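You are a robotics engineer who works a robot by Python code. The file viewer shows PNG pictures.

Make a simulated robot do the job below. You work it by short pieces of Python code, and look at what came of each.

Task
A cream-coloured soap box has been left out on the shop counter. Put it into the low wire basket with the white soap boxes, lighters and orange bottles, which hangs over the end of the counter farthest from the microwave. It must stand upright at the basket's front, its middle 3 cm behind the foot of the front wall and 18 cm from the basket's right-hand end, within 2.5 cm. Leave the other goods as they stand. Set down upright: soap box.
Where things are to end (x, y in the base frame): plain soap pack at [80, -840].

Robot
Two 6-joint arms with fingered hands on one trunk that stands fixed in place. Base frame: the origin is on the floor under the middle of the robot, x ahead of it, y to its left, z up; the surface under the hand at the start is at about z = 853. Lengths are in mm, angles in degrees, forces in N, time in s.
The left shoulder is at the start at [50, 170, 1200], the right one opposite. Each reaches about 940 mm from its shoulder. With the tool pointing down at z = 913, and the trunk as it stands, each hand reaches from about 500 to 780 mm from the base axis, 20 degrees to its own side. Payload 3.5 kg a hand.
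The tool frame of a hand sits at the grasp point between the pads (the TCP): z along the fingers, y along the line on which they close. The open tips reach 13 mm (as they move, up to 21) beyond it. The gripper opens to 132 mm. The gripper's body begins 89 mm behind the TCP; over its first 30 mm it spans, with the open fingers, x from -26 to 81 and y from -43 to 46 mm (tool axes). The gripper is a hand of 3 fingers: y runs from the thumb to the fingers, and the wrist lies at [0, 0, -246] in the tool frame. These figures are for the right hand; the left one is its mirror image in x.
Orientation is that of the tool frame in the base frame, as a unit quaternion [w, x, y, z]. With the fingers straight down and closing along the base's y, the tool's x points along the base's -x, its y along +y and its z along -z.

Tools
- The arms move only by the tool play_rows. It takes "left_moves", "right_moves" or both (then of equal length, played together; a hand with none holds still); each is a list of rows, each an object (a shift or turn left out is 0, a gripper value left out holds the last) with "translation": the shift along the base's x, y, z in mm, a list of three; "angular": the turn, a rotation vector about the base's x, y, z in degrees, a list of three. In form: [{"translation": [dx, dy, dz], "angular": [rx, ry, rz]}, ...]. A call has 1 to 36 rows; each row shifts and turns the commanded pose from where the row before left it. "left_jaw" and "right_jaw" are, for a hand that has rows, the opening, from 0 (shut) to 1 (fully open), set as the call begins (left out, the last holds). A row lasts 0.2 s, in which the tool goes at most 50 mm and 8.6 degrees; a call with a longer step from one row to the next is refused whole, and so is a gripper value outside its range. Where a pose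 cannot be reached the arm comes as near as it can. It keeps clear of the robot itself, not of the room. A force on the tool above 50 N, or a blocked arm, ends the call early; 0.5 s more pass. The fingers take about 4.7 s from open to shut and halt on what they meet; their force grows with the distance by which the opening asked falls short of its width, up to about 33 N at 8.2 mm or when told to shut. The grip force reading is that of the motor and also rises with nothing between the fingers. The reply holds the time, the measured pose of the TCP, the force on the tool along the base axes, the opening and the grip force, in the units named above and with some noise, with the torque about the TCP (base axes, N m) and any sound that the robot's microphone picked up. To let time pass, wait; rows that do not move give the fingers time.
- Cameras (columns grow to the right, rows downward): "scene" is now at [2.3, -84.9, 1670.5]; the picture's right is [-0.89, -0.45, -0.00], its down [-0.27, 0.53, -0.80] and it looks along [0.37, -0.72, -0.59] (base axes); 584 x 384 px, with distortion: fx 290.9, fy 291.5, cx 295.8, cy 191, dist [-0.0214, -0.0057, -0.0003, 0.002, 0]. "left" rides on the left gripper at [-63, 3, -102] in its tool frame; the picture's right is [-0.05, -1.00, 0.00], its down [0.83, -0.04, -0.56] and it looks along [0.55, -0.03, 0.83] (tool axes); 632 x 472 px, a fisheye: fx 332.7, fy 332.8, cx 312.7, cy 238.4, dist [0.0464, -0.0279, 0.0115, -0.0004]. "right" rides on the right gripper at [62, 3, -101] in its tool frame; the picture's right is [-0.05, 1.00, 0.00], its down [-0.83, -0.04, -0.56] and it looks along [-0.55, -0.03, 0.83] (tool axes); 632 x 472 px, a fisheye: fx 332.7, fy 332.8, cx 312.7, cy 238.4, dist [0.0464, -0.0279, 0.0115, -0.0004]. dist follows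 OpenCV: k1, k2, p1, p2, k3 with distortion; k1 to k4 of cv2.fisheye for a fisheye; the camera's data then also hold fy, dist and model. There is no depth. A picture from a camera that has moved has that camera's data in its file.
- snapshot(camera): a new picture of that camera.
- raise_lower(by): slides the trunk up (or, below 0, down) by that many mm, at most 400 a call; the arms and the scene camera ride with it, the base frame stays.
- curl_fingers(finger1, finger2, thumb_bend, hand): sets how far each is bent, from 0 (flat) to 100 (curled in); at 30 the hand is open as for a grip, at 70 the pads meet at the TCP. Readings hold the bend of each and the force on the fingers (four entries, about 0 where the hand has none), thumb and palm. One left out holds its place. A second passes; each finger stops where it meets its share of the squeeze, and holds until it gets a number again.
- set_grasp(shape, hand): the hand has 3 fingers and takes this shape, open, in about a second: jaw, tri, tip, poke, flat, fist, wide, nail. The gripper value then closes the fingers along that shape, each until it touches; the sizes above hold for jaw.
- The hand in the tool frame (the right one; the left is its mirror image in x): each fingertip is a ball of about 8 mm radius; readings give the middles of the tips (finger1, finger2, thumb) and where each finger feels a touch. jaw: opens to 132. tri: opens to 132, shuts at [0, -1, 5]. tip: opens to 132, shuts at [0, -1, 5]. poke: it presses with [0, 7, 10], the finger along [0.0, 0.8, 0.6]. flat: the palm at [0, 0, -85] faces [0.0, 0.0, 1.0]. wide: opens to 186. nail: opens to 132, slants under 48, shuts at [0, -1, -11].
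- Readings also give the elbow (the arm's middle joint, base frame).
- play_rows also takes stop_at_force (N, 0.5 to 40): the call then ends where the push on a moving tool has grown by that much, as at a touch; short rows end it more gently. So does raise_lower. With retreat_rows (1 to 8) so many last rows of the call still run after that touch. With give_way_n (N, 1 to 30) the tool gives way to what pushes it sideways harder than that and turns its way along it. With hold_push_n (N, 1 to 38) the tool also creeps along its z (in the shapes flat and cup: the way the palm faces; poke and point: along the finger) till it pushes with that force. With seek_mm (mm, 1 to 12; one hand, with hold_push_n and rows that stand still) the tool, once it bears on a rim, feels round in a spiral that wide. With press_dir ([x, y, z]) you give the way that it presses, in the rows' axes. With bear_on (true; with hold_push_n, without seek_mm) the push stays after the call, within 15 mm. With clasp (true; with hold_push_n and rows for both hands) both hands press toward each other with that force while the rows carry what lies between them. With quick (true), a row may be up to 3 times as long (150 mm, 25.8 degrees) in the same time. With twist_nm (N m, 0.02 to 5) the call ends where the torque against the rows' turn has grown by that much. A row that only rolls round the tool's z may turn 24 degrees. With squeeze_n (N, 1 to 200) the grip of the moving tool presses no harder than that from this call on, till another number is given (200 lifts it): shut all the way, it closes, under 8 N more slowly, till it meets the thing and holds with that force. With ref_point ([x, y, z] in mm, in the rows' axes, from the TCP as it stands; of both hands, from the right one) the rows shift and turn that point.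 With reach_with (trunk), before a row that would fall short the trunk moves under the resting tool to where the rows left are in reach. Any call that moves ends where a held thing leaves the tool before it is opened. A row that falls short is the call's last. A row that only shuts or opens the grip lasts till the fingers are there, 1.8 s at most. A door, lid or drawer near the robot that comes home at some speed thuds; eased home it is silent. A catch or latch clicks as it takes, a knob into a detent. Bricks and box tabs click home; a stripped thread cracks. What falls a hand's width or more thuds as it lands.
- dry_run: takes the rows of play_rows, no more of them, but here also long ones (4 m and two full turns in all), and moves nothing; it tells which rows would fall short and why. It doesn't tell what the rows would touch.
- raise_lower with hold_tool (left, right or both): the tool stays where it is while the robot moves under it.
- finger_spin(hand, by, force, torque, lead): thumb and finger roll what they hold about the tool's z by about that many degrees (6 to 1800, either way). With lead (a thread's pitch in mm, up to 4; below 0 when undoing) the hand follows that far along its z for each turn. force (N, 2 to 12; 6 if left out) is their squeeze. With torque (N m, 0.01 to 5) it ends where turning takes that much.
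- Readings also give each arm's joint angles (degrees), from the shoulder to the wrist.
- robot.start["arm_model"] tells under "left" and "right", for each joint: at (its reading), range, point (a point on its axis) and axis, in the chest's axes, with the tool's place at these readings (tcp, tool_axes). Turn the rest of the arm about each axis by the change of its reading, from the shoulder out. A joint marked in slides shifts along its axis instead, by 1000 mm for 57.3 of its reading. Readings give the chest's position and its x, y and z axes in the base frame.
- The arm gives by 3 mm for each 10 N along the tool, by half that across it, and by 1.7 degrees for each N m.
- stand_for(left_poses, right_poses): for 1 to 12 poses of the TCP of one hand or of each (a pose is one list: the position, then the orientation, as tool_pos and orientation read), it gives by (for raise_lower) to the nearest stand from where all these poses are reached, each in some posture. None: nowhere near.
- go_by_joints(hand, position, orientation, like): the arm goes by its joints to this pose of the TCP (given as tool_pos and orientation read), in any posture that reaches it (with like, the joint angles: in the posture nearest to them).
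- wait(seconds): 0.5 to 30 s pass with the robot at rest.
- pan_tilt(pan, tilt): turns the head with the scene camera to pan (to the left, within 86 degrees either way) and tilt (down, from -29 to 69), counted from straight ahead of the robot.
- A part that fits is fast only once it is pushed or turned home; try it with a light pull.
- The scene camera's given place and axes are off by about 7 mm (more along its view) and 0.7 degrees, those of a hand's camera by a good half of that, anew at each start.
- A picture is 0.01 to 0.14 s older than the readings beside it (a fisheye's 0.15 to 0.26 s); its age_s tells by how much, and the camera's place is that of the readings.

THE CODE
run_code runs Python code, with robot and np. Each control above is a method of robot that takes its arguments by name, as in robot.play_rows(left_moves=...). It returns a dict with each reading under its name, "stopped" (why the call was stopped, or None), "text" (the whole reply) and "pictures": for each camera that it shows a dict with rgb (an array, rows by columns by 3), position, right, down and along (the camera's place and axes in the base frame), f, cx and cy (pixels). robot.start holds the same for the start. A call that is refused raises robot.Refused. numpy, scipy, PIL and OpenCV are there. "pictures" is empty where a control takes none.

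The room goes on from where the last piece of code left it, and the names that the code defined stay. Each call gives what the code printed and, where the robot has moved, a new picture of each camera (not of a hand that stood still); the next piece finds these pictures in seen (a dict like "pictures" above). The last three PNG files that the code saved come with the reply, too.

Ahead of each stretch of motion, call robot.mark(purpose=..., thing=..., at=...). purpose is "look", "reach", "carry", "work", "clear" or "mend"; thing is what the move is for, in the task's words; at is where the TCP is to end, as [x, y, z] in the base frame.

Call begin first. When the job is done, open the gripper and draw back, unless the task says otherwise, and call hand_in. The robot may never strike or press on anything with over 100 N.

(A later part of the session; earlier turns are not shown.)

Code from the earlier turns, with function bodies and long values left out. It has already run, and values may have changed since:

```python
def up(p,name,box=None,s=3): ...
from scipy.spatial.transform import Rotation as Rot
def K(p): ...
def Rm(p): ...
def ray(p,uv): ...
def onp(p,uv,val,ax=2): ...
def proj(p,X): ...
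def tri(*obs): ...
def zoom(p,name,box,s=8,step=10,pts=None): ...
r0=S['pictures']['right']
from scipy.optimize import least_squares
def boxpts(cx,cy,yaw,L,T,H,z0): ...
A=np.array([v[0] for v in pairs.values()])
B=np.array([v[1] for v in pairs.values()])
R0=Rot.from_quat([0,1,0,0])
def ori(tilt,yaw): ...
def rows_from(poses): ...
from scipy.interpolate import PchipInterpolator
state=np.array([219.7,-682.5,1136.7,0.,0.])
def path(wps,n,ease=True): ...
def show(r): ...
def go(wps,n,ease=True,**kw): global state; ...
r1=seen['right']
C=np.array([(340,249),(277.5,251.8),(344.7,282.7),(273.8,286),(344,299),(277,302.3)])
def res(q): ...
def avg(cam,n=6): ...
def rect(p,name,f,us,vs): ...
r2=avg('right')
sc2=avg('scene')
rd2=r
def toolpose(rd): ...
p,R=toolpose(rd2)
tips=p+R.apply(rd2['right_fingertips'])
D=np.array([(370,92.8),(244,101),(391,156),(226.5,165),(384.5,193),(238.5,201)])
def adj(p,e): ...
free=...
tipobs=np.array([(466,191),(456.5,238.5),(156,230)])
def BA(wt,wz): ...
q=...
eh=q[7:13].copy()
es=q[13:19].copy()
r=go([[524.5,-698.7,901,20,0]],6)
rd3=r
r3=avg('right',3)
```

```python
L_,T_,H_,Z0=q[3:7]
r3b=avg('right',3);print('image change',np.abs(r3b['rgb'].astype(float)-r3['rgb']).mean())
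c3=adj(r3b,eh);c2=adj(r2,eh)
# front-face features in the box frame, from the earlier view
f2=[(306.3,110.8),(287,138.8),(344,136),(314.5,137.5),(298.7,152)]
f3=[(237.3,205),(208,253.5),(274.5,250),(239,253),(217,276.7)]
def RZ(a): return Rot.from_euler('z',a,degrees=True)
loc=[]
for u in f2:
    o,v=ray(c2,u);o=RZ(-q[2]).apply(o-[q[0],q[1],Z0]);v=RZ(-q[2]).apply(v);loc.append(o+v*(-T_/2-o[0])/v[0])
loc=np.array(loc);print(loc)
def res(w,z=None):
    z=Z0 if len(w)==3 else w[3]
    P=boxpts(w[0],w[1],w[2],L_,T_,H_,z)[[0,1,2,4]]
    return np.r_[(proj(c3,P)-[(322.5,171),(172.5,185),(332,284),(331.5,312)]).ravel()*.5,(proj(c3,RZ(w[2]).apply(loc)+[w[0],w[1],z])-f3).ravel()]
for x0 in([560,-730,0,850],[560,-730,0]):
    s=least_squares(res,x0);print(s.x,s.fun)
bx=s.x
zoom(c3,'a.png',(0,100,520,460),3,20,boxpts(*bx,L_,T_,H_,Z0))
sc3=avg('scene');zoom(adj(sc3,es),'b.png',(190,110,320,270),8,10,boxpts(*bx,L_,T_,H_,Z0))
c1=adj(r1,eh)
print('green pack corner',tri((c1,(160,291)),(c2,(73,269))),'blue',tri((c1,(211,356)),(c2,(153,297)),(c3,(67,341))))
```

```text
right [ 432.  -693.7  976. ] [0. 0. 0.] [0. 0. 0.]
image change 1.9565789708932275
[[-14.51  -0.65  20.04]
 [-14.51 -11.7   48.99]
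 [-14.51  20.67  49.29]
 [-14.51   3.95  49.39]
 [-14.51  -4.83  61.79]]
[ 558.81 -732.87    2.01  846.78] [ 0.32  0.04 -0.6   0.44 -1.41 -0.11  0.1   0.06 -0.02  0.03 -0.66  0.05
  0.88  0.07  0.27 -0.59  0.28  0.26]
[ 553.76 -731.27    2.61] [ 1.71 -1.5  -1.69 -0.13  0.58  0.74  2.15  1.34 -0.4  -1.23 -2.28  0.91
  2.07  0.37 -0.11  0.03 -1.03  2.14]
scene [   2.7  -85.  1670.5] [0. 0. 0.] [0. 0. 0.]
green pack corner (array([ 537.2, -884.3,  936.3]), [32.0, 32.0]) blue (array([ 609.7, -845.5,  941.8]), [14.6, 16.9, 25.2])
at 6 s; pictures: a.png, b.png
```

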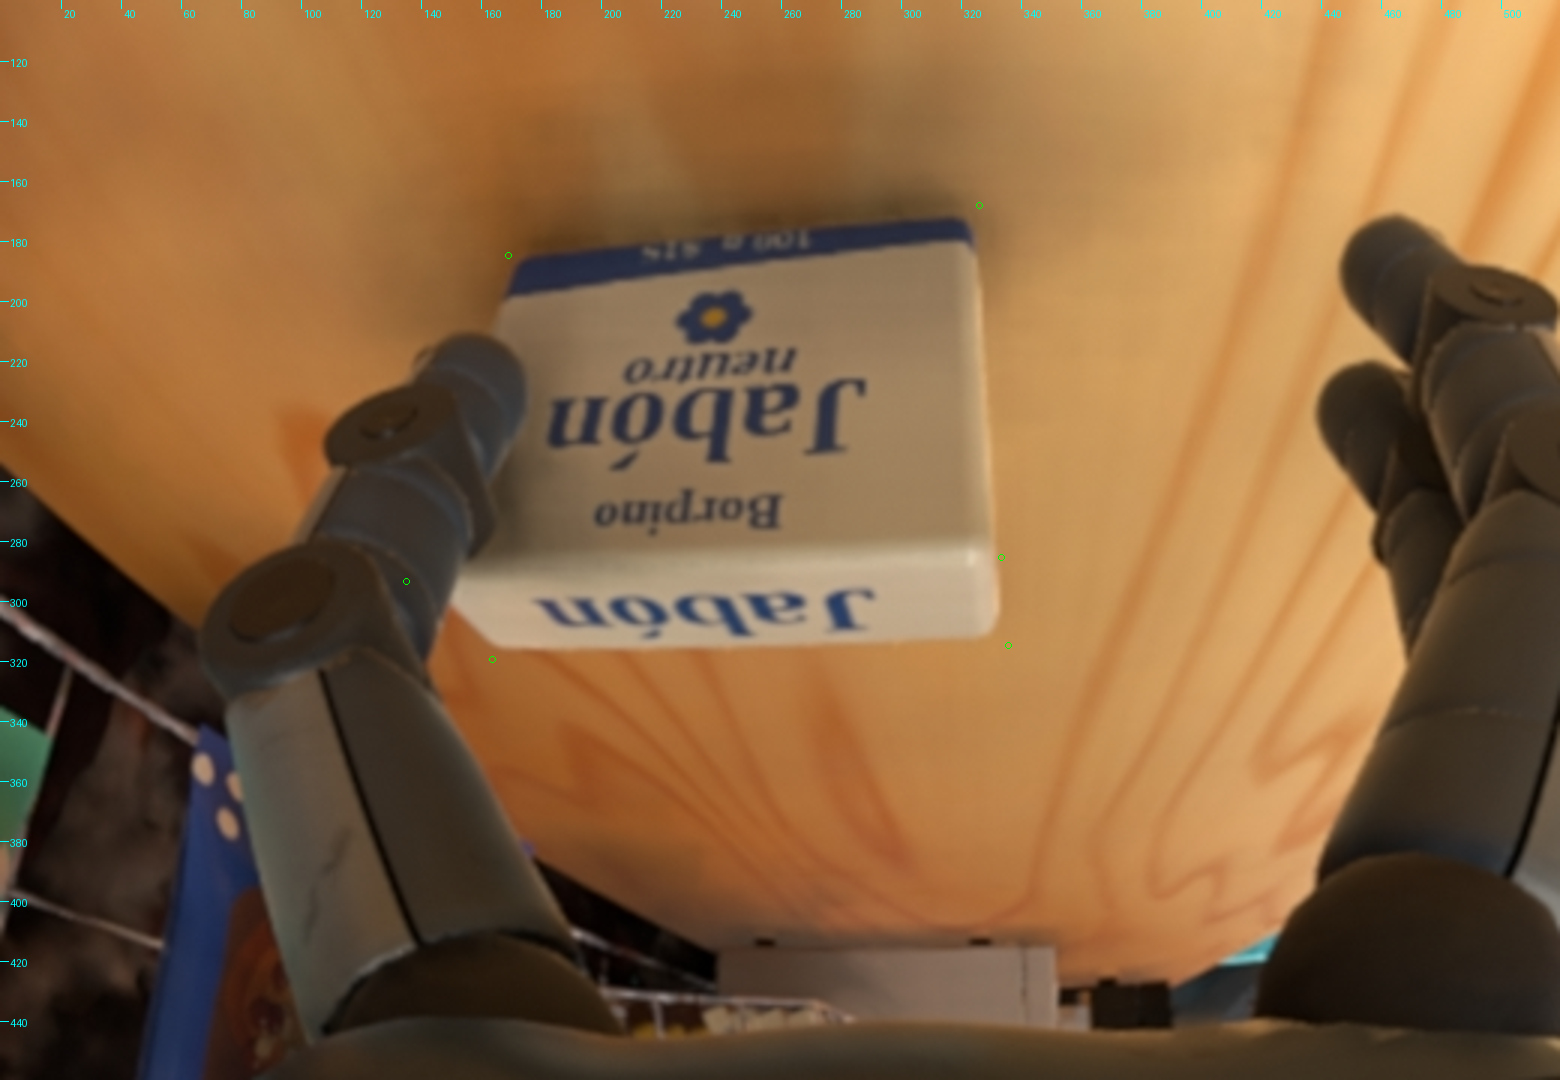

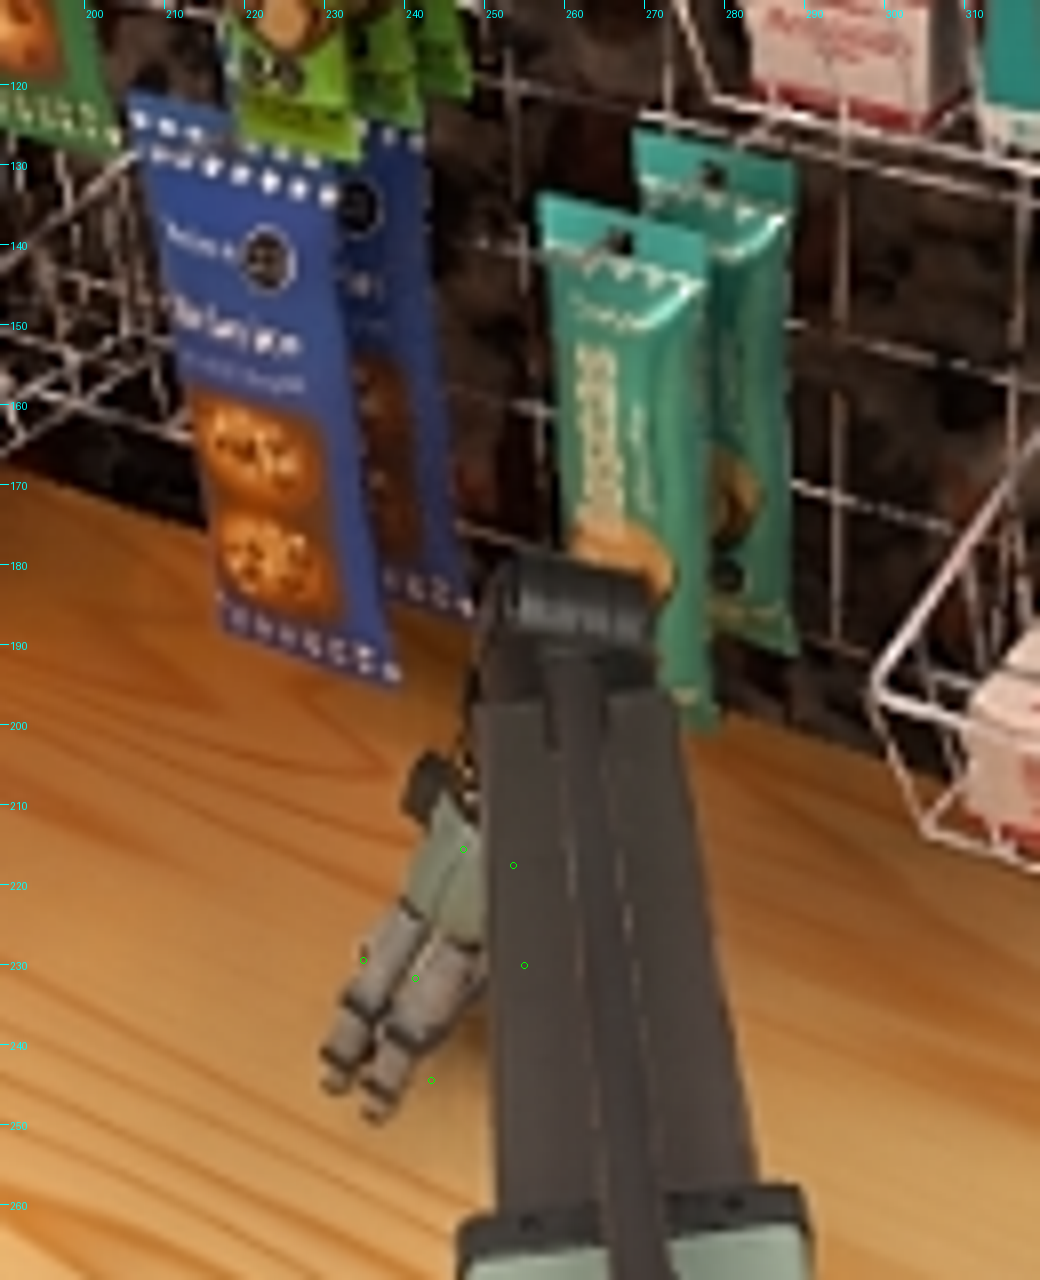

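```python
p2,R2=toolpose(rd2)
camT=dict(c2);camT['position']=R2.inv().apply(c2['position']-p2)
for k in('right','down','along'):camT[k]=R2.inv().apply(c2[k])
def camat(pic,rd):
    p,R=toolpose(rd);c=dict(pic);c['position']=p+R.apply(camT['position'])
    for k in('right','down','along'):c[k]=R.apply(camT[k])
    return c
c3=camat(r3b,rd3);s=least_squares(res,[560,-730,0,850]);print(s.x, state)
for y,t in((-734,20),(-734,22),(-734,24),(-731,22),(-731,24),(-728,22),(-728,24)):
    pl=[(state[:3],ori(20,0)),([526,y,901],ori(t,0)),([556,y,901],ori(t,0))]
    print(y,t,robot.dry_run(right_moves=rows_from(pl))['text'])
```

```text
[ 560.61 -734.72    2.09  848.91] [ 524.5 -698.7  901.    20.     0. ]
-734 20 right hand would fall short: row 2 (row 2: joint 3 at its end (1 is at the shoulder); short by 14.0 mm and 0.0 degrees; no clear posture reaches the last pose from here; it does with the tool turned by [-28.0, 0.0, -10.0] degrees about the base axes; with reach_with the robot looks for a place from which the rows are in reach)
right fingertips at the last pose, as now bent (base frame): [[547.0, -668.0, 892.0], [570.0, -668.0, 900.0], [558.0, -799.0, 898.0]]
-734 22 right hand would fall short: row 2 (row 2: joint 3 at its end (1 is at the shoulder); short by 7.0 mm and 0.0 degrees; no clear posture reaches the last pose from here; it does with the tool turned by [-10.0, -11.0, -4.0] degrees about the base axes; with reach_with the robot looks for a place from which the rows are in reach)
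right fingertips at the last pose, as now bent (base frame): [[548.0, -668.0, 892.0], [570.0, -668.0, 901.0], [558.0, -799.0, 898.0]]
-734 24 every row is in reach
right fingertips at the last pose, as now bent (base frame): [[548.0, -668.0, 891.0], [570.0, -668.0, 901.0], [558.0, -799.0, 898.0]]
-731 22 every row is in reach
right fingertips at the last pose, as now bent (base frame): [[548.0, -665.0, 892.0], [570.0, -665.0, 901.0], [558.0, -796.0, 898.0]]
-731 24 every row is in reach
right fingertips at the last pose, as now bent (base frame): [[548.0, -665.0, 891.0], [570.0, -665.0, 901.0], [558.0, -796.0, 898.0]]
-728 22 every row is in reach
right fingertips at the last pose, as now bent (base frame): [[548.0, -662.0, 892.0], [570.0, -662.0, 901.0], [558.0, -793.0, 898.0]]
-728 24 every row is in reach
right fingertips at the last pose, as now bent (base frame): [[548.0, -662.0, 891.0], [570.0, -662.0, 901.0], [558.0, -793.0, 898.0]]
at 6 s; pictures: scene
```

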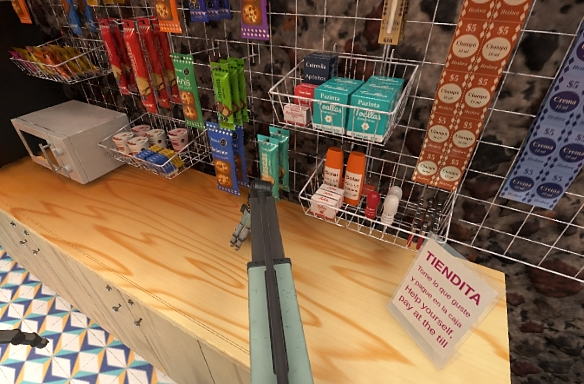

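```python
def ori(tilt,yaw,roll=0): return RZ(yaw)*Rot.from_euler('x',roll,degrees=True)*Rot.from_euler('y',-tilt,degrees=True)*R0
state=np.r_[state,0.]
def path(wps,n,ease=True):
    W=np.vstack([state]+[np.array(w,float) for w in wps])
    d=np.r_[0,np.cumsum(np.linalg.norm(np.diff(W,axis=0)*[1,1,1,2,2,2],axis=1))];d/=d[-1]
    t=np.linspace(0,1,n+1)
    if ease: t=0.35*t+0.65*(3*t**2-2*t**3)
    Q=PchipInterpolator(d,W)(t) if len(W)>2 else W[0]+np.outer(t,W[1]-W[0])
    return Q,rows_from([(q[:3],ori(*q[3:])) for q in Q])
wps=[[526.5,-731,902,20.5,.5,-1.3],[556.5,-732.5,902.5,21,1,-2.5]]
Q,rows=path(wps,7);print(Q)
t=robot.dry_run(right_moves=rows)['text'];print(t)
if 'every row' in t:
    robot.mark(purpose='mend',thing='cream-coloured soap box',at=[556.5,-732.5,902.5])
    rd4=go(wps,7);r4=avg('right',3);c4=camat(r4,rd4)
    zoom(c4,'a.png',(130,100,500,340),4,10,boxpts(*s.x[:3],L_,T_,H_,s.x[3]))
```

```text
[[ 524.5  -698.7   901.     20.      0.      0.  ]
 [ 524.56 -706.56  901.2    20.08    0.08   -0.22]
 [ 524.91 -718.33  901.51   20.22    0.22   -0.57]
 [ 525.75 -728.46  901.83   20.39    0.39   -1.02]
 [ 527.97 -731.41  902.1    20.58    0.58   -1.49]
 [ 537.32 -732.14  902.31   20.76    0.76   -1.93]
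 [ 548.81 -732.45  902.44   20.91    0.91   -2.29]
 [ 556.5  -732.5   902.5    21.      1.     -2.5 ]]
every row is in reach
right fingertips at the last pose, as now bent (base frame): [[547.0, -668.0, 891.0], [569.0, -667.0, 899.0], [560.0, -798.0, 902.0]]
stopped None {'clock': 8.0, 'right_tool_pos': [555.9, -733.3, 902.8], 'right_orientation': [0.183, -0.013, 0.983, -0.019], 'right_wrist_force': [-0.7, 0.9, -0.5], 'right_ft_torque': [-0.01, 0.0, -0.02], 'right_opening': 111.9, 'right_grip_force': 0.1, 'right_shape': 'jaw', 'right_bend': [36.0, 36.0, 37.0], 'right_finger forces': [0.0, 0.0, 0.0, 0.0, 0.0, 0.0], 'right_fingertips': [[11.1, 64.8, 5.3], [-12.1, 64.2, 5.3], [0.9, -66.4, 3.7]], 'right_joint angles': [52.9, 84.6, 0.0, 15.8, 16.3, -70.7, -147.9], 'right_elbow': [408.5, -643.1, 1144.7], 'chest position': [-0.8, -1.4, 1198.7]}
right [ 461.  -727.5  976.6] [0. 0. 0.] [0. 0. 0.]
at 8 s; pictures: scene, right, a.png
```

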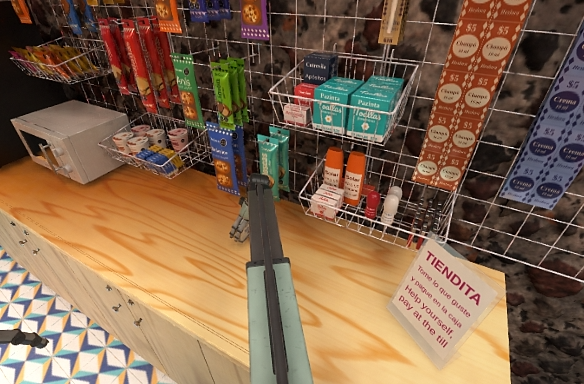

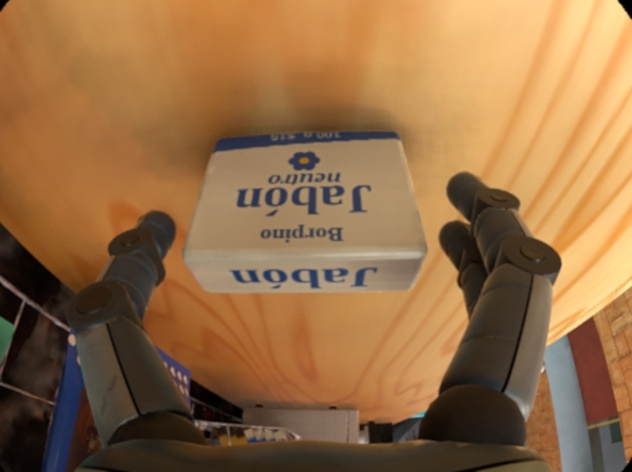

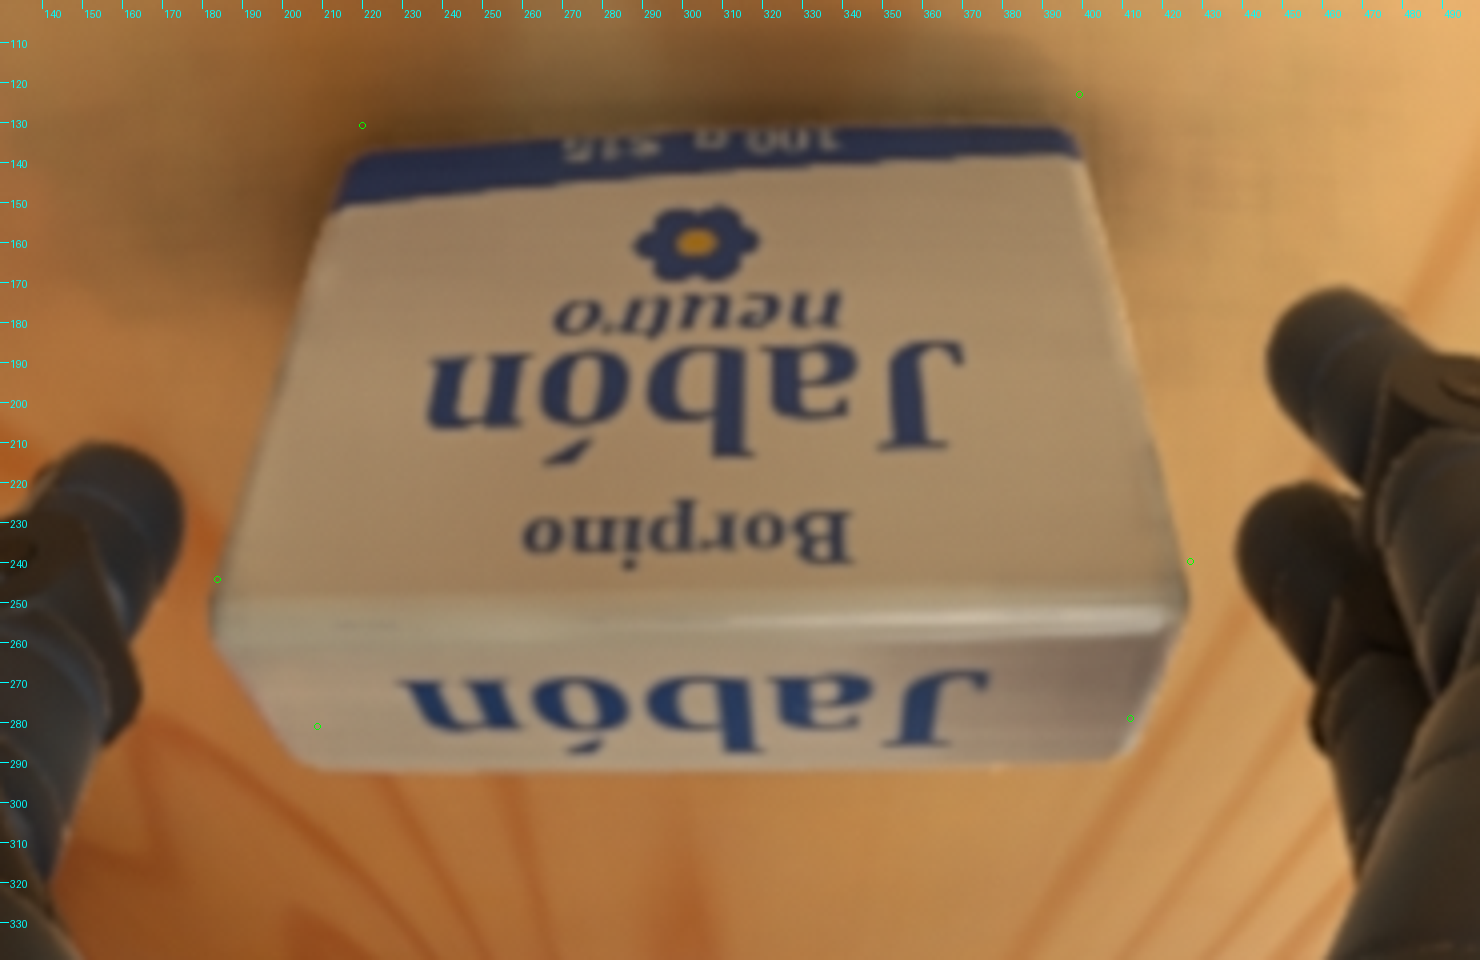

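```python
f4=[(303.5,160),(271.5,212.3),(358,210.5),(309.5,212.5),(286.7,240.3)]
k4=[(397.5,129.5),(218.5,137),(428,249),(180.5,254),(412,289.5),(205,293)]
def fitbox(c,f,k,sc=1.):
    def res(w):
        P=boxpts(w[0],w[1],w[2],L_*sc,T_*sc,H_*sc,w[3])
        return np.r_[(proj(c,P)-k).ravel()*.5,(proj(c,RZ(w[2]).apply(loc*sc)+[w[0],w[1],w[3]])-f).ravel()]
    s=least_squares(res,[560,-733,0,850]);return s.x,np.abs(s.fun).max()
for sc in (.97,1,1.03):print(sc,fitbox(c4,f4,k4,sc))
p,R=toolpose(rd4);print(p+R.apply(rd4['right_fingertips']))
for a,b in zip(f3,f4):print(tri((c3,a),(c4,b)),tri((adj(r3b,eh),a),(adj(r4,eh),b)))
print(c4['position'],adj(r4,eh)['position'])
```

```text
0.97 (array([ 558.12, -735.01,    2.3 ,  857.04]), np.float64(2.4765342127617487))
1 (array([ 561.42, -735.27,    2.3 ,  853.21]), np.float64(2.4765334102313545))
1.03 (array([ 564.71, -735.54,    2.3 ,  849.38]), np.float64(2.4765341836831567))
[[ 546.25 -669.1   891.14]
 [ 567.9  -668.95  899.5 ]
 [ 557.63 -799.78  901.82]]
(array([ 554.6, -737.9,  862.9]), [1.5, 1.5]) (array([ 558.3, -737.5,  856.3]), [2.0, 2.0])
(array([ 556.9, -750.1,  892.5]), [1.6, 1.6]) (array([ 560.6, -750.1,  887.2]), [2.2, 2.2])
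(array([ 549.6, -714.9,  897.3]), [1.8, 1.8]) (array([ 552.3, -713.6,  892.7]), [2.4, 2.4])
(array([ 557.3, -734.1,  892.5]), [1.4, 1.4]) (array([ 560.7, -733.5,  887.4]), [2.0, 2.0])
(array([ 554.5, -742.3,  907.9]), [1.9, 1.9]) (array([ 557.5, -741.9,  903.6]), [2.5, 2.5])
[ 451.48 -726.56  980.91] [ 451.36 -725.3   980.07]
at 8 s; pictures: none, as the robot has not moved
```

```python
robot.mark(purpose='reach',thing='cream-coloured soap box',at=[560,-732.5,902.5])
Q,rows=path([[560,-732.5,902.5,21,1.3,-2.9]],1)
Z={'translation':[0,0,0]}
rd5=robot.play_rows(right_moves=rows+[Z]*3,right_jaw=0,squeeze_n=14);state=Q[-1].copy();print(rd5['text'])
```

```text
clock: 9.4
left_tool_pos: [532.3, -24.1, 1138.1]
left_orientation: [0.0, -0.001, 1.0, 0.001]
left_wrist_force: [0.4, -0.4, -0.3]
left_mean force: [0.04, -0.03, -0.22]
left_ft_torque: [-0.01, 0.0, -0.01]
left_opening: 132.1
left_grip_force: 0.0
left_shape: jaw
left_bend: [30.0, 30.0, 30.0]
left_finger forces: [0.1, 0.0, 0.0, 0.2, 0.0, 0.0]
left_fingertips: [[-11.9, 74.0, 5.4], [11.4, 74.0, 4.1], [0.3, -74.9, 3.7]]
left_joint angles: [-21.7, 109.7, 0.0, 7.5, -0.1, -109.7, 111.7]
left_elbow: [444.3, 15.1, 1354.5]
right_tool_pos: [559.7, -730.4, 904.2]
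right_orientation: [0.185, -0.014, 0.982, -0.023]
right_wrist_force: [-0.7, 0.3, -0.1]
right_mean force: [0.03, 0.0, -0.03]
right_ft_torque: [0.0, 0.02, 0.03]
right_opening: 94.0
right_grip_force: 0.1
right_shape: jaw
right_bend: [44.0, 44.0, 39.0]
right_finger forces: [0.0, 0.1, 0.1, 0.0, 0.1, 0.1]
right_fingertips: [[11.9, 51.2, 4.7], [-12.2, 51.5, 4.8], [0.0, -62.8, 3.9]]
right_joint angles: [52.6, 84.6, 0.0, 15.8, 16.3, -70.1, -147.9]
right_elbow: [412.5, -644.5, 1144.4]
right joints allow a turn about the tool's z of: [320.0, -20.0]
trunk travel left (down, up): [-685.0, 25.0]
chest position: [-0.8, -1.3, 1198.7]
chest axes: [[1.0, 0.0, 0.0], [0.0, 1.0, 0.0009], [0.0, -0.0009, 1.0]]
head pan, tilt: [-63.0, 36.5]
at 9 s; pictures: scene, right
```

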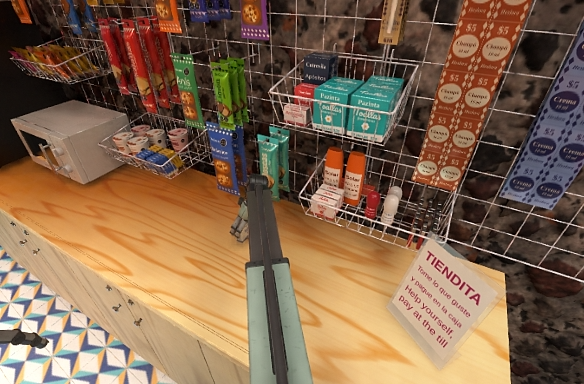

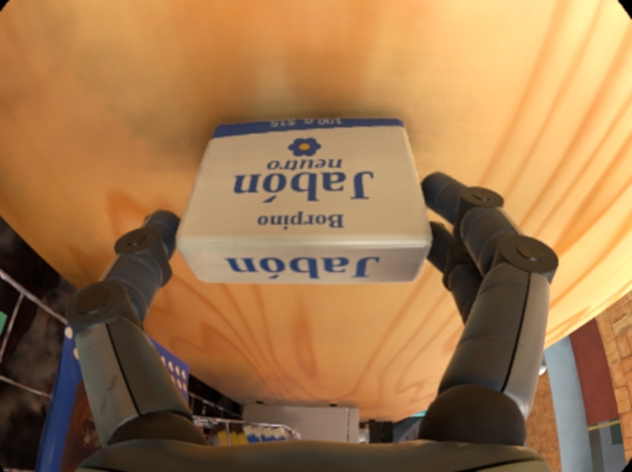

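```python
rd5=robot.wait(seconds=0.8);show(rd5)
r5=avg('right',3);zoom(r5,'a.png',(130,90,500,330),4,10)
```

```text
stopped None {'clock': 10.7, 'right_tool_pos': [559.8, -730.4, 904.3], 'right_orientation': [0.185, -0.013, 0.982, -0.022], 'right_wrist_force': [-0.3, -0.1, 0.2], 'right_mean force': [0.05, -0.09, 0.02], 'right_ft_torque': [0.03, -0.01, -0.01], 'right_opening': 77.6, 'right_grip_force': 14.0, 'right_shape': 'jaw', 'right_bend': [48.0, 48.0, 45.0], 'right_finger forces': [7.9, 7.4, 0.0, 0.0, 15.6, 0.0], 'right_fingertips': [[12.3, 43.7, 4.4], [-11.8, 44.3, 5.2], [-0.7, -54.9, 4.6]], 'right_touch': [[12.6, 39.0, 4.6], [-9.2, 39.1, 4.0], [0.6, -49.4, -16.8]], 'right_joint angles': [52.6, 84.6, 0.0, 15.8, 16.3, -70.2, -147.8], 'right_elbow': [412.5, -644.5, 1144.4], 'chest position': [-0.8, -1.3, 1198.7]}
right [ 463.9 -725.8  975.4] [0. 0. 0.] [0. 0. 0.]
at 11 s; pictures: scene, right, a.png
```

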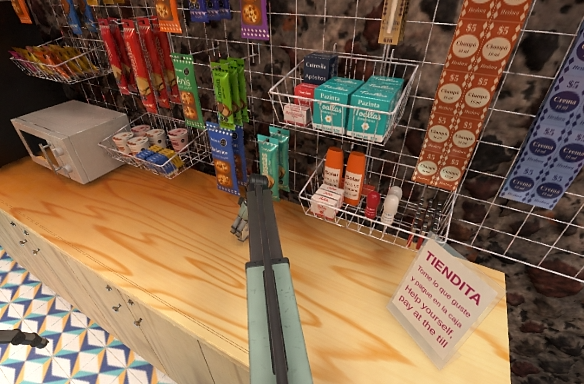

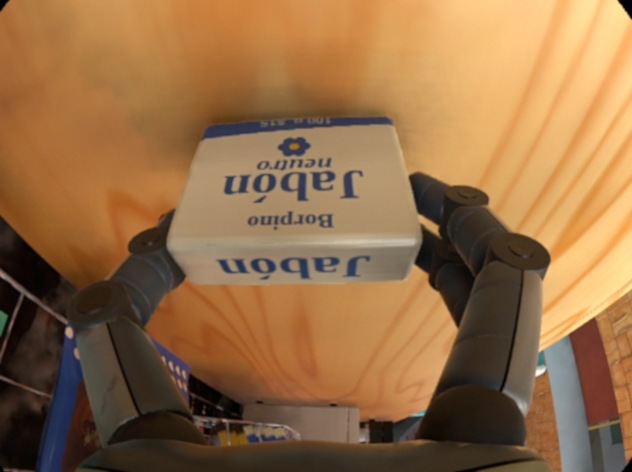

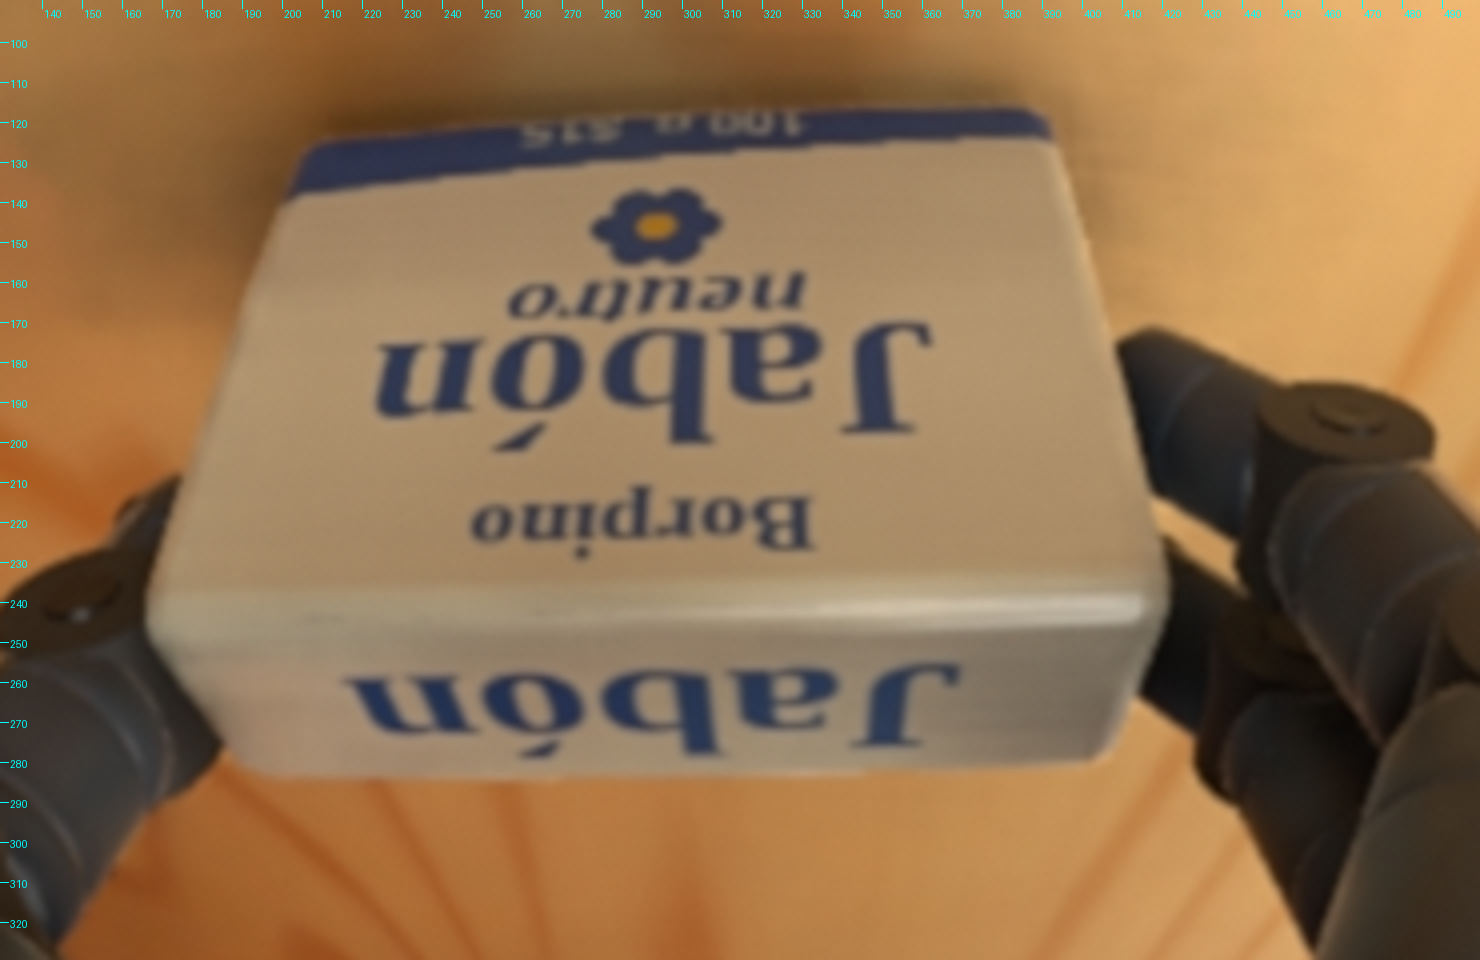

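```python
f5=[(293.5,146),(259.5,198.8),(349,196.5),(299,199),(275,227.3)]
k5=[(390,115),(207.5,124),(423,238),(164.5,242),(406,280),(191,285)]
c5=camat(r5,rd5);b5,e=fitbox(c5,f5,k5);print(b5,e)
p,R=toolpose(rd5);print('bottom centre in tool',R.inv().apply(np.array([b5[0],b5[1],b5[3]])-p))
cs=adj(sc2,es);c0=adj(r0,eh)
print('white deo front foot',onp(cs,(385,225),986),onp(c0,(50,5),986),'red',onp(cs,(369,218.5),986),onp(c0,(56,68),986))
print('lighter foot',onp(cs,(407.5,246),986),'rim right corner',onp(cs,(444,242.5),1086),'foot',[onp(cs,u,986) for u in[(381,239),(393.5,243.3),(406,247.5)]])
wps=[[552,-720,962,21,0,-2.9],[440,-665,1075,21,-24,-2.9],[230,-680,1160,22,-68,-2.9],[86,-745,1170,24,-91,-2.9]]
Q,rows=path(wps,22);print(Q, max(np.linalg.norm(r['translation']) for r in rows),max(np.linalg.norm(r['angular']) for r in rows))
print(robot.dry_run(right_moves=rows)['text'])
```

```text
[ 558.03 -735.99    2.2   854.34] 2.265943805083907
bottom centre in tool [19.98 -3.15 46.05]
white deo front foot [  63.97 -890.34  986.  ] [  74.78 -898.73  986.  ] red [ 123.09 -898.45  986.  ] [ 132.61 -904.66  986.  ]
lighter foot [ -23.94 -824.02  986.  ] rim right corner [-109.49 -776.22 1086.  ] foot [array([  59.83, -816.47,  986.  ]), array([  18.85, -815.59,  986.  ]), array([ -20.81, -815.16,  986.  ])]
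[[ 560.   -732.5   902.5    21.      1.3    -2.9 ]
 [ 559.52 -730.2   915.92   21.      1.22   -2.9 ]
 [ 557.56 -726.82  933.78   21.      0.91   -2.9 ]
 [ 553.81 -722.17  954.18   21.      0.3    -2.9 ]
 [ 547.68 -715.49  974.77   21.     -0.81   -2.9 ]
 [ 534.99 -705.02  996.51   21.     -3.43   -2.9 ]
 [ 515.36 -691.79 1018.76   21.     -7.66   -2.9 ]
 [ 490.08 -678.25 1040.56   21.    -13.17   -2.9 ]
 [ 461.65 -667.95 1060.96   21.    -19.35   -2.9 ]
 [ 433.39 -665.02 1079.13   21.    -25.41   -2.9 ]
 [ 403.41 -665.65 1096.76   21.05  -31.92   -2.9 ]
 [ 370.76 -667.09 1113.95   21.16  -39.09   -2.9 ]
 [ 336.56 -669.29 1129.65   21.32  -46.54   -2.9 ]
 [ 301.99 -672.14 1142.92   21.52  -53.88   -2.9 ]
 [ 268.2  -675.49 1152.95   21.73  -60.76   -2.9 ]
 [ 236.28 -679.2  1159.21   21.95  -66.86   -2.9 ]
 [ 206.69 -684.77 1162.57   22.2   -72.12   -2.9 ]
 [ 179.1  -694.38 1165.29   22.53  -76.79   -2.9 ]
 [ 153.93 -706.05 1167.35   22.88  -80.87   -2.9 ]
 [ 131.6  -718.04 1168.75   23.22  -84.34   -2.9 ]
 [ 112.55 -729.07 1169.56   23.54  -87.19   -2.9 ]
 [  97.21 -738.25 1169.92   23.8   -89.41   -2.9 ]
 [  86.   -745.   1170.     24.    -91.     -2.9 ]] 37.70071177103202 7.443464402332248
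every row is in reach
right fingertips at the last pose, as now bent (base frame): [[130.0, -736.0, 1159.0], [130.0, -758.0, 1169.0], [32.0, -745.0, 1170.0]]
at 11 s; pictures: scene
```

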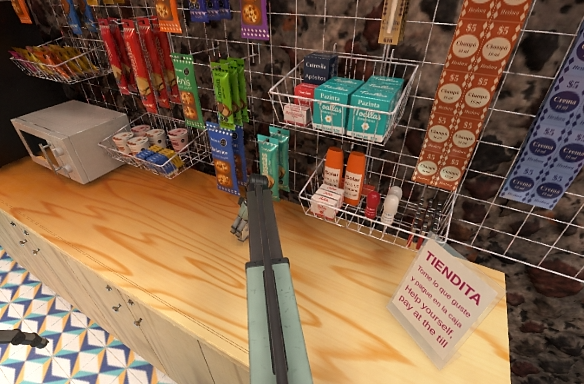

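```python
robot.mark(purpose='carry',thing='cream-coloured soap box',at=[85,-846,1036])
rd6=go(wps,22)
r6=avg('right',4);sc6=avg('scene',4);c6=camat(r6,rd6)
foot=[[x,-821,986] for x in(342.5,301.3,261.6,220.7,181.2,140.6,101,61,21,-19,-59,-99)];rim=[[x,-785,1086] for x in range(-110,351,20)]
zoom(c6,'a.png',(0,0,632,400),3,20,foot+rim)
zoom(adj(sc6,es),'b.png',(280,70,480,280),6,10)
```

```text
stopped None {'clock': 15.7, 'right_tool_pos': [86.5, -744.6, 1171.6], 'right_orientation': [0.128, 0.692, 0.691, -0.165], 'right_wrist_force': [-0.4, -0.4, -1.0], 'right_ft_torque': [0.0, 0.0, 0.0], 'right_opening': 77.2, 'right_grip_force': 13.8, 'right_shape': 'jaw', 'right_bend': [48.0, 48.0, 45.0], 'right_finger forces': [7.7, 7.3, 0.0, 0.0, 15.2, 0.0], 'right_fingertips': [[12.3, 43.7, 4.4], [-11.8, 44.3, 5.2], [-0.7, -55.9, 3.3]], 'right_touch': [[12.1, 38.6, 5.6], [-9.5, 39.1, 4.6], [0.4, -49.4, -17.5]], 'right_joint angles': [84.1, 112.5, 0.0, 5.5, -5.5, -88.9, -85.0], 'right_elbow': [88.2, -551.6, 1355.6], 'chest position': [-1.3, -1.3, 1198.7]}
right [  92.5 -646.3 1238.2] [0. 0. 0.] [0. 0. 0.]
scene [   2.1  -85.  1670.5] [0. 0. 0.] [0. 0. 0.]
at 16 s; pictures: scene, right, a.png, b.png
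```

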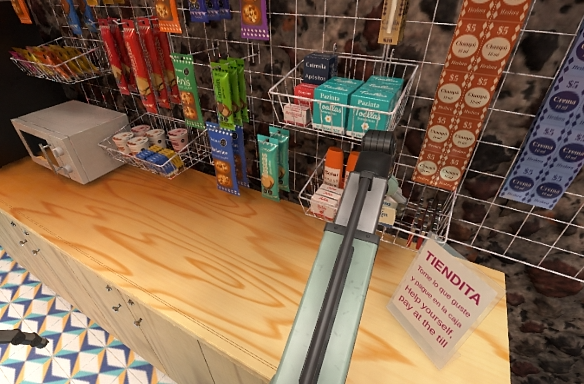

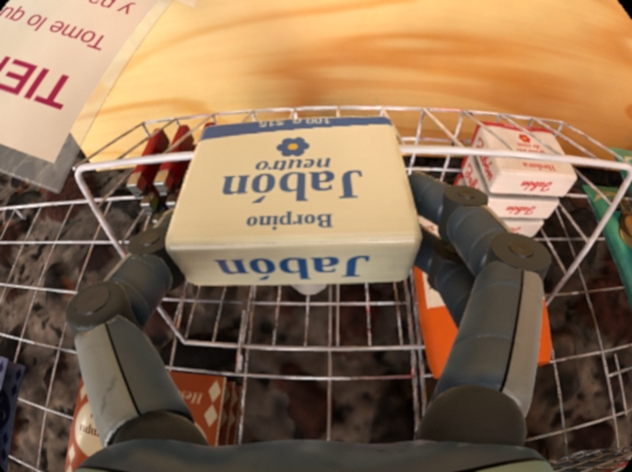

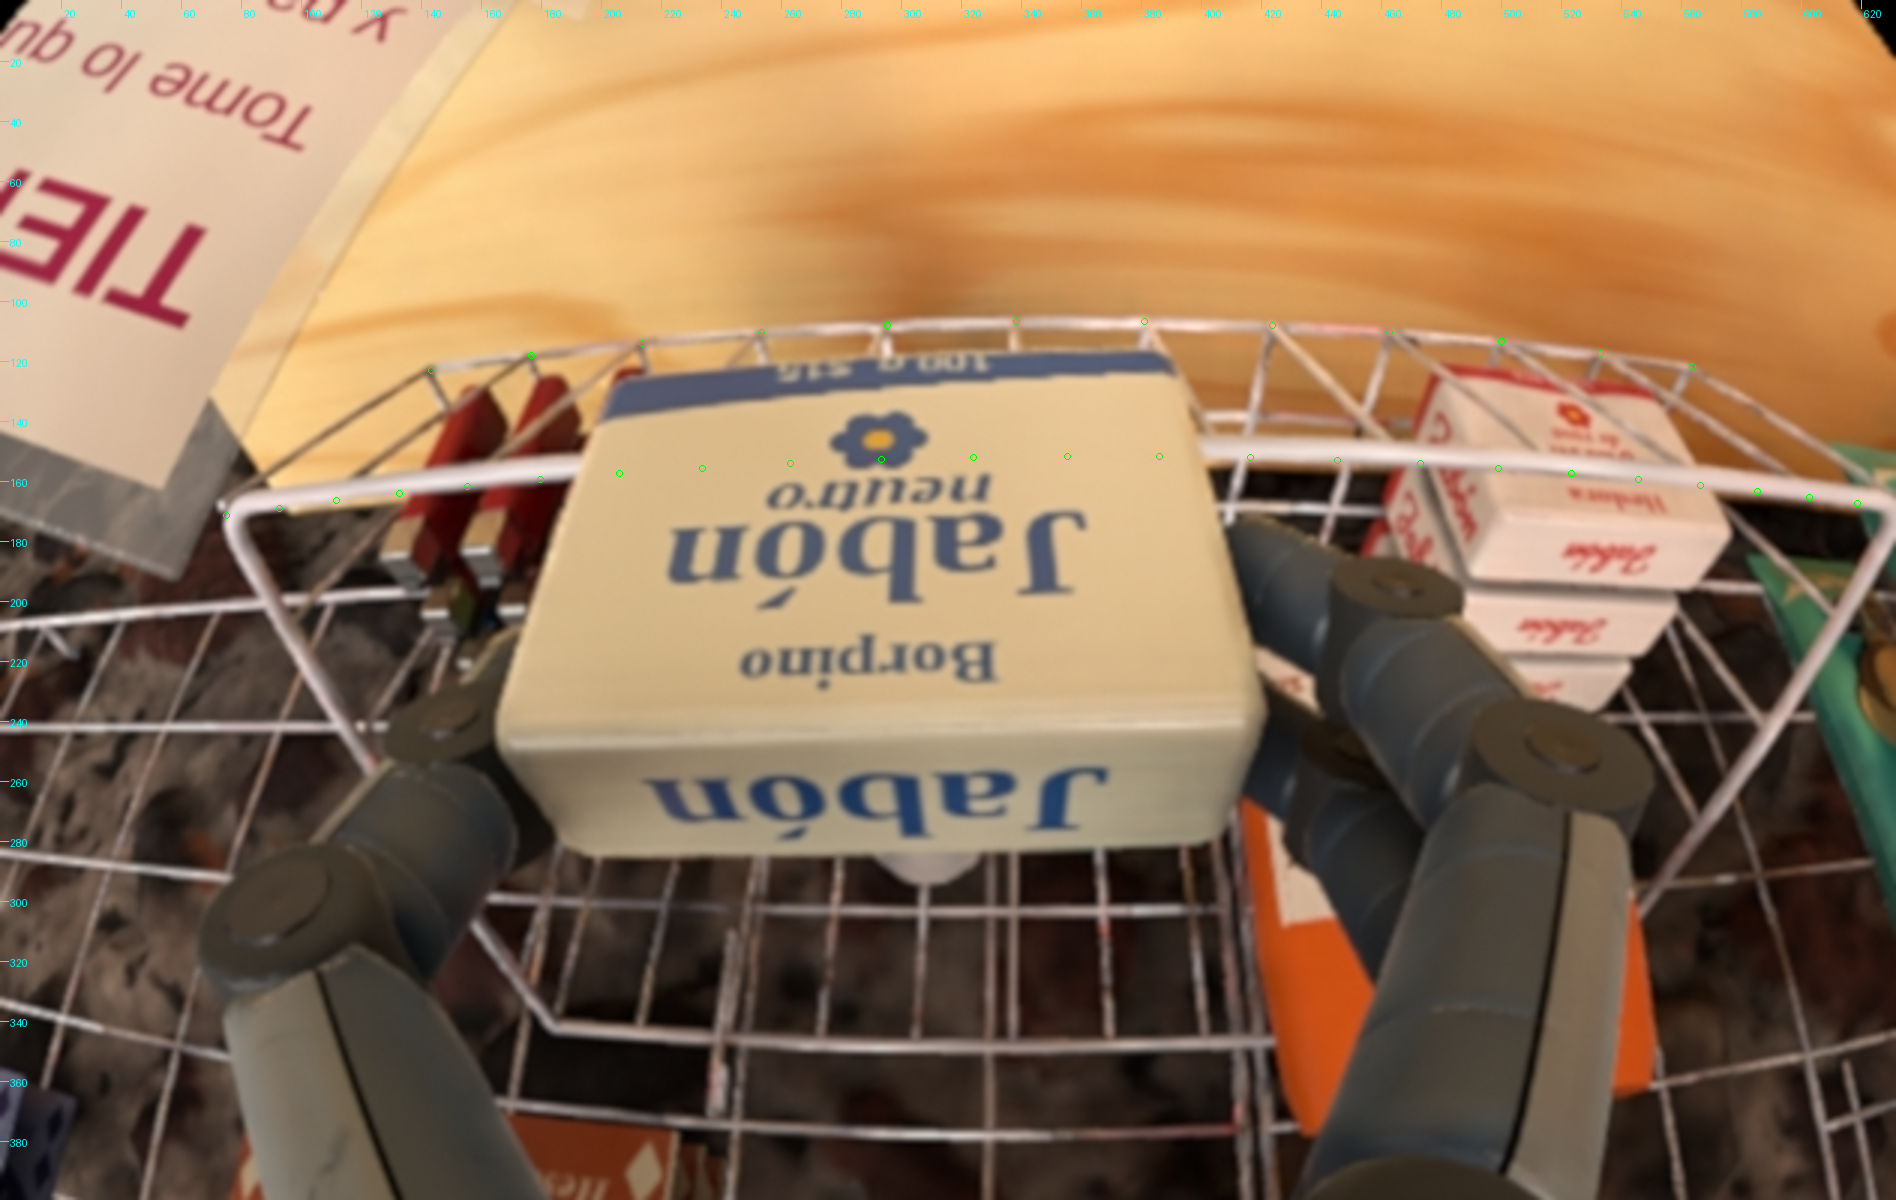

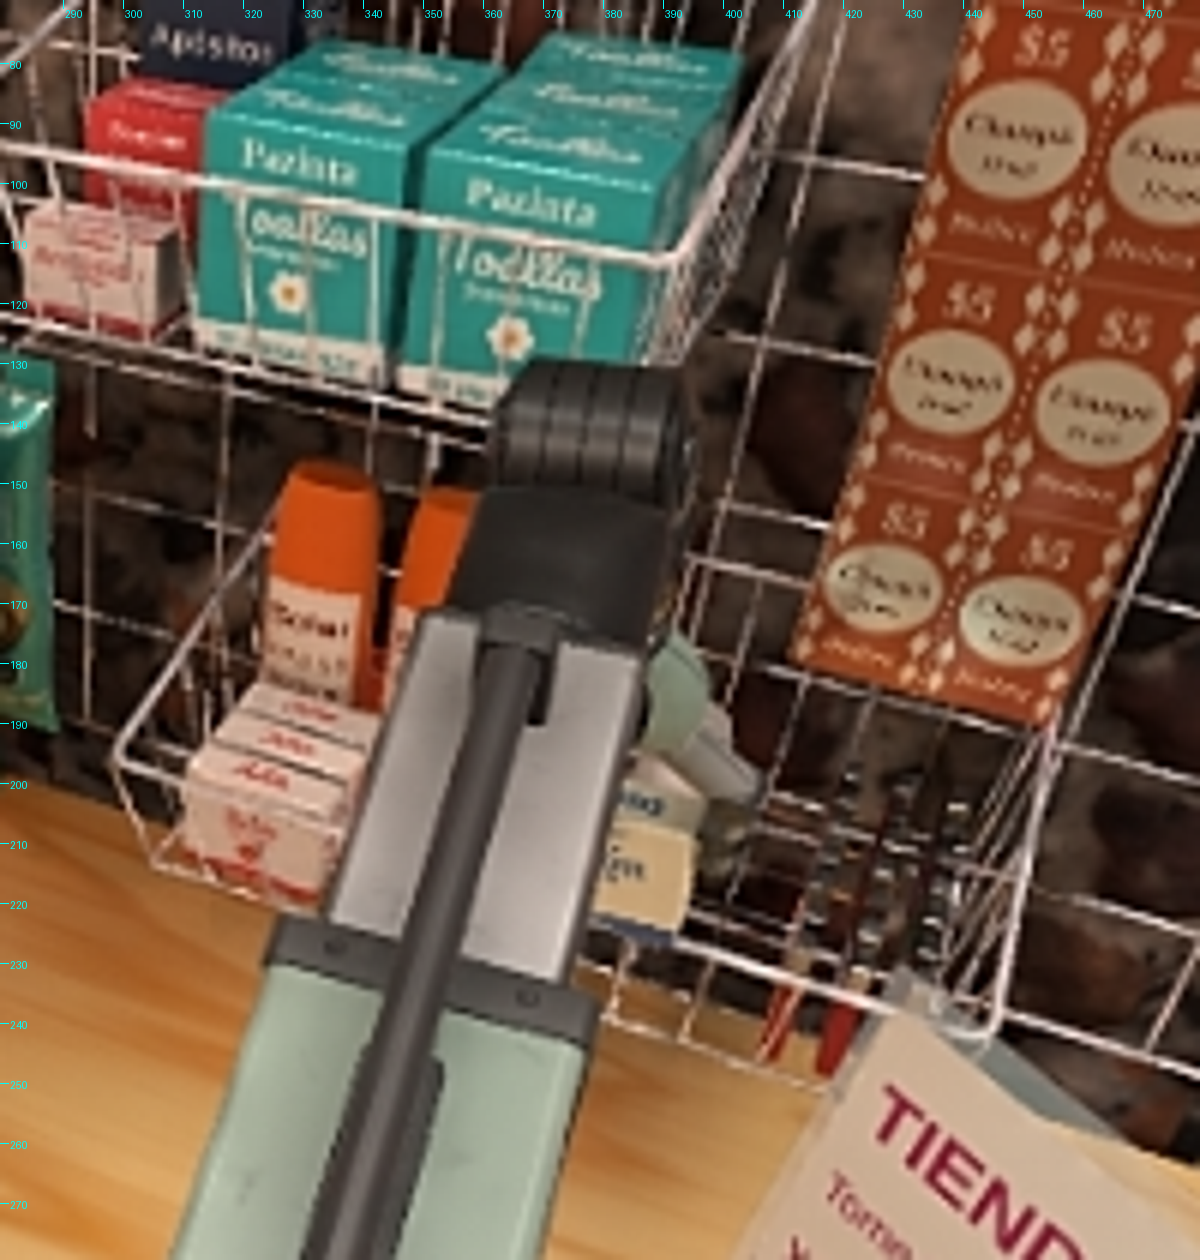

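```python
print('rim corners',tri((c6,(627,170)),(c0,(191,339)),(cs,(299,196))),tri((c6,(76,171)),(cs,(444,242.5))))
hook=tri((c6,(241,345)),(cs,(394.3,163)));print('back rim hook',hook)
yb=hook[0][1]
hk=[onp(cs,u,yb,1) for u in[(334,49),(390,54)]];br=onp(cs,(417,65.5),yb,1);xc=(hk[0][0]+hk[1][0])/2;print(hk,br,xc)
for y in(-750,-770,-790,-810,-830):
    a=[onp(cs,u,y,1) for u in[(391,112.5),(268,91),(383,145),(279,122.5)]];print(y,'rim',a[0],(a[0][0]+a[1][0])/2,'foot',a[2],(a[2][0]+a[3][0])/2)
wps=[[85.5,-800,1160,27,-91,-2.9],[85.5,-832,1115,26,-91,-2.9],[85.5,-848.5,1050,21,-91,-2.9]]
Q,rows=path(wps,12)
for w in Q:
    R=ori(*w[3:]);print(w[:4],'wrist',w[:3]+R.apply([0,0,-246]),'box bottom',w[:3]+R.apply([20,-3.2,46]),'rim in tool',R.inv().apply(np.array([85,-785,1085])-w[:3]))
print(robot.dry_run(right_moves=rows)['text'])
```

```text
rim corners (array([ 349.2, -788.7, 1083.3]), [1.7, 2.0, 0.6]) (array([-111. , -785.1, 1081.9]), [2.6, 2.6])
back rim hook (array([  57.4, -850.4, 1221.6]), [34.0, 34.0])
[array([ 283.38, -850.4 , 1534.85]), array([ 141.09, -850.4 , 1535.68])] [  74.85 -850.4  1516.82] 212.2338921138163
-750 rim [  97.88 -750.   1432.68] 261.9508722398896 foot [ 101.63 -750.   1349.59] 248.28228961987645
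-770 rim [ 100.82 -770.   1425.38] 269.79308152572634 foot [ 104.68 -770.   1339.81] 255.7162033058907
-790 rim [ 103.76 -790.   1418.08] 277.6352908115631 foot [ 107.73 -790.   1330.03] 263.15011699190495
-810 rim [ 106.7  -810.   1410.78] 285.4775000973998 foot [ 110.79 -810.   1320.25] 270.58403067791926
-830 rim [ 109.64 -830.   1403.48] 293.31970938323656 foot [ 113.84 -830.   1310.47] 278.01794436393357
[  86. -745. 1170.   24.] wrist [  99.11 -645.16 1394.44] box bottom [  80.26 -745.34 1120.07] rim in tool [-2.02  4.   93.84]
[  85.9  -753.71 1169.77   24.65] wrist [  99.   -651.32 1393.06] box bottom [  80.15 -754.62 1119.84] rim in tool [ 6.87  3.94 90.01]
[  85.75 -766.43 1168.58   25.55] wrist [  98.83 -660.55 1390.24] box bottom [  79.99 -768.12 1118.67] rim in tool [19.24  3.8  83.34]
[  85.6  -781.27 1165.85   26.43] wrist [  98.66 -671.97 1385.85] box bottom [  79.83 -783.74 1115.98] rim in tool [32.61  3.55 73.99]
[  85.51 -796.16 1161.46   26.97] wrist [  98.54 -684.81 1380.43] box bottom [  79.72 -799.09 1111.62] rim in tool [44.58  3.17 63.04]
[  85.5  -809.71 1153.01   26.92] wrist [  98.54 -698.55 1372.08] box bottom [  79.72 -812.6  1103.17] rim in tool [52.79  2.51 49.43]
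[  85.5  -821.97 1136.02   26.57] wrist [  98.55 -712.14 1355.75] box bottom [  79.72 -824.56 1086.16] rim in tool [55.88  1.44 29.09]
[  85.5  -831.22 1116.94   26.06] wrist [  98.56 -723.35 1337.65] box bottom [  79.73 -833.36 1067.06] rim in tool [55.55  0.31  8.42]
[  85.5  -837.62 1100.02   25.29] wrist [  98.59 -732.72 1322.15] box bottom [  79.74 -839.09 1050.11] rim in tool [54.   -0.66 -8.84]
[  85.5  -842.7  1083.85   24.14] wrist [  98.61 -742.3  1308.04] box bottom [  79.76 -843.17 1033.92] rim in tool [ 52.2   -1.56 -24.57]
[  85.5  -846.08 1069.39   22.88] wrist [  98.63 -750.63 1295.74] box bottom [  79.78 -845.44 1019.46] rim in tool [ 50.23  -2.35 -38.03]
[  85.5  -847.85 1057.74   21.77] wrist [  98.65 -756.82 1285.91] box bottom [  79.79 -846.23 1007.83] rim in tool [ 48.28  -2.97 -48.51]
[  85.5 -848.5 1050.    21. ] wrist [  98.66 -760.56 1279.37] box bottom [  79.81 -846.21 1000.11] rim in tool [ 46.77  -3.38 -55.31]
every row is in reach
right fingertips at the last pose, as now bent (base frame): [[130.0, -839.0, 1040.0], [130.0, -862.0, 1048.0], [30.0, -849.0, 1050.0]]
at 16 s; pictures: scene
```

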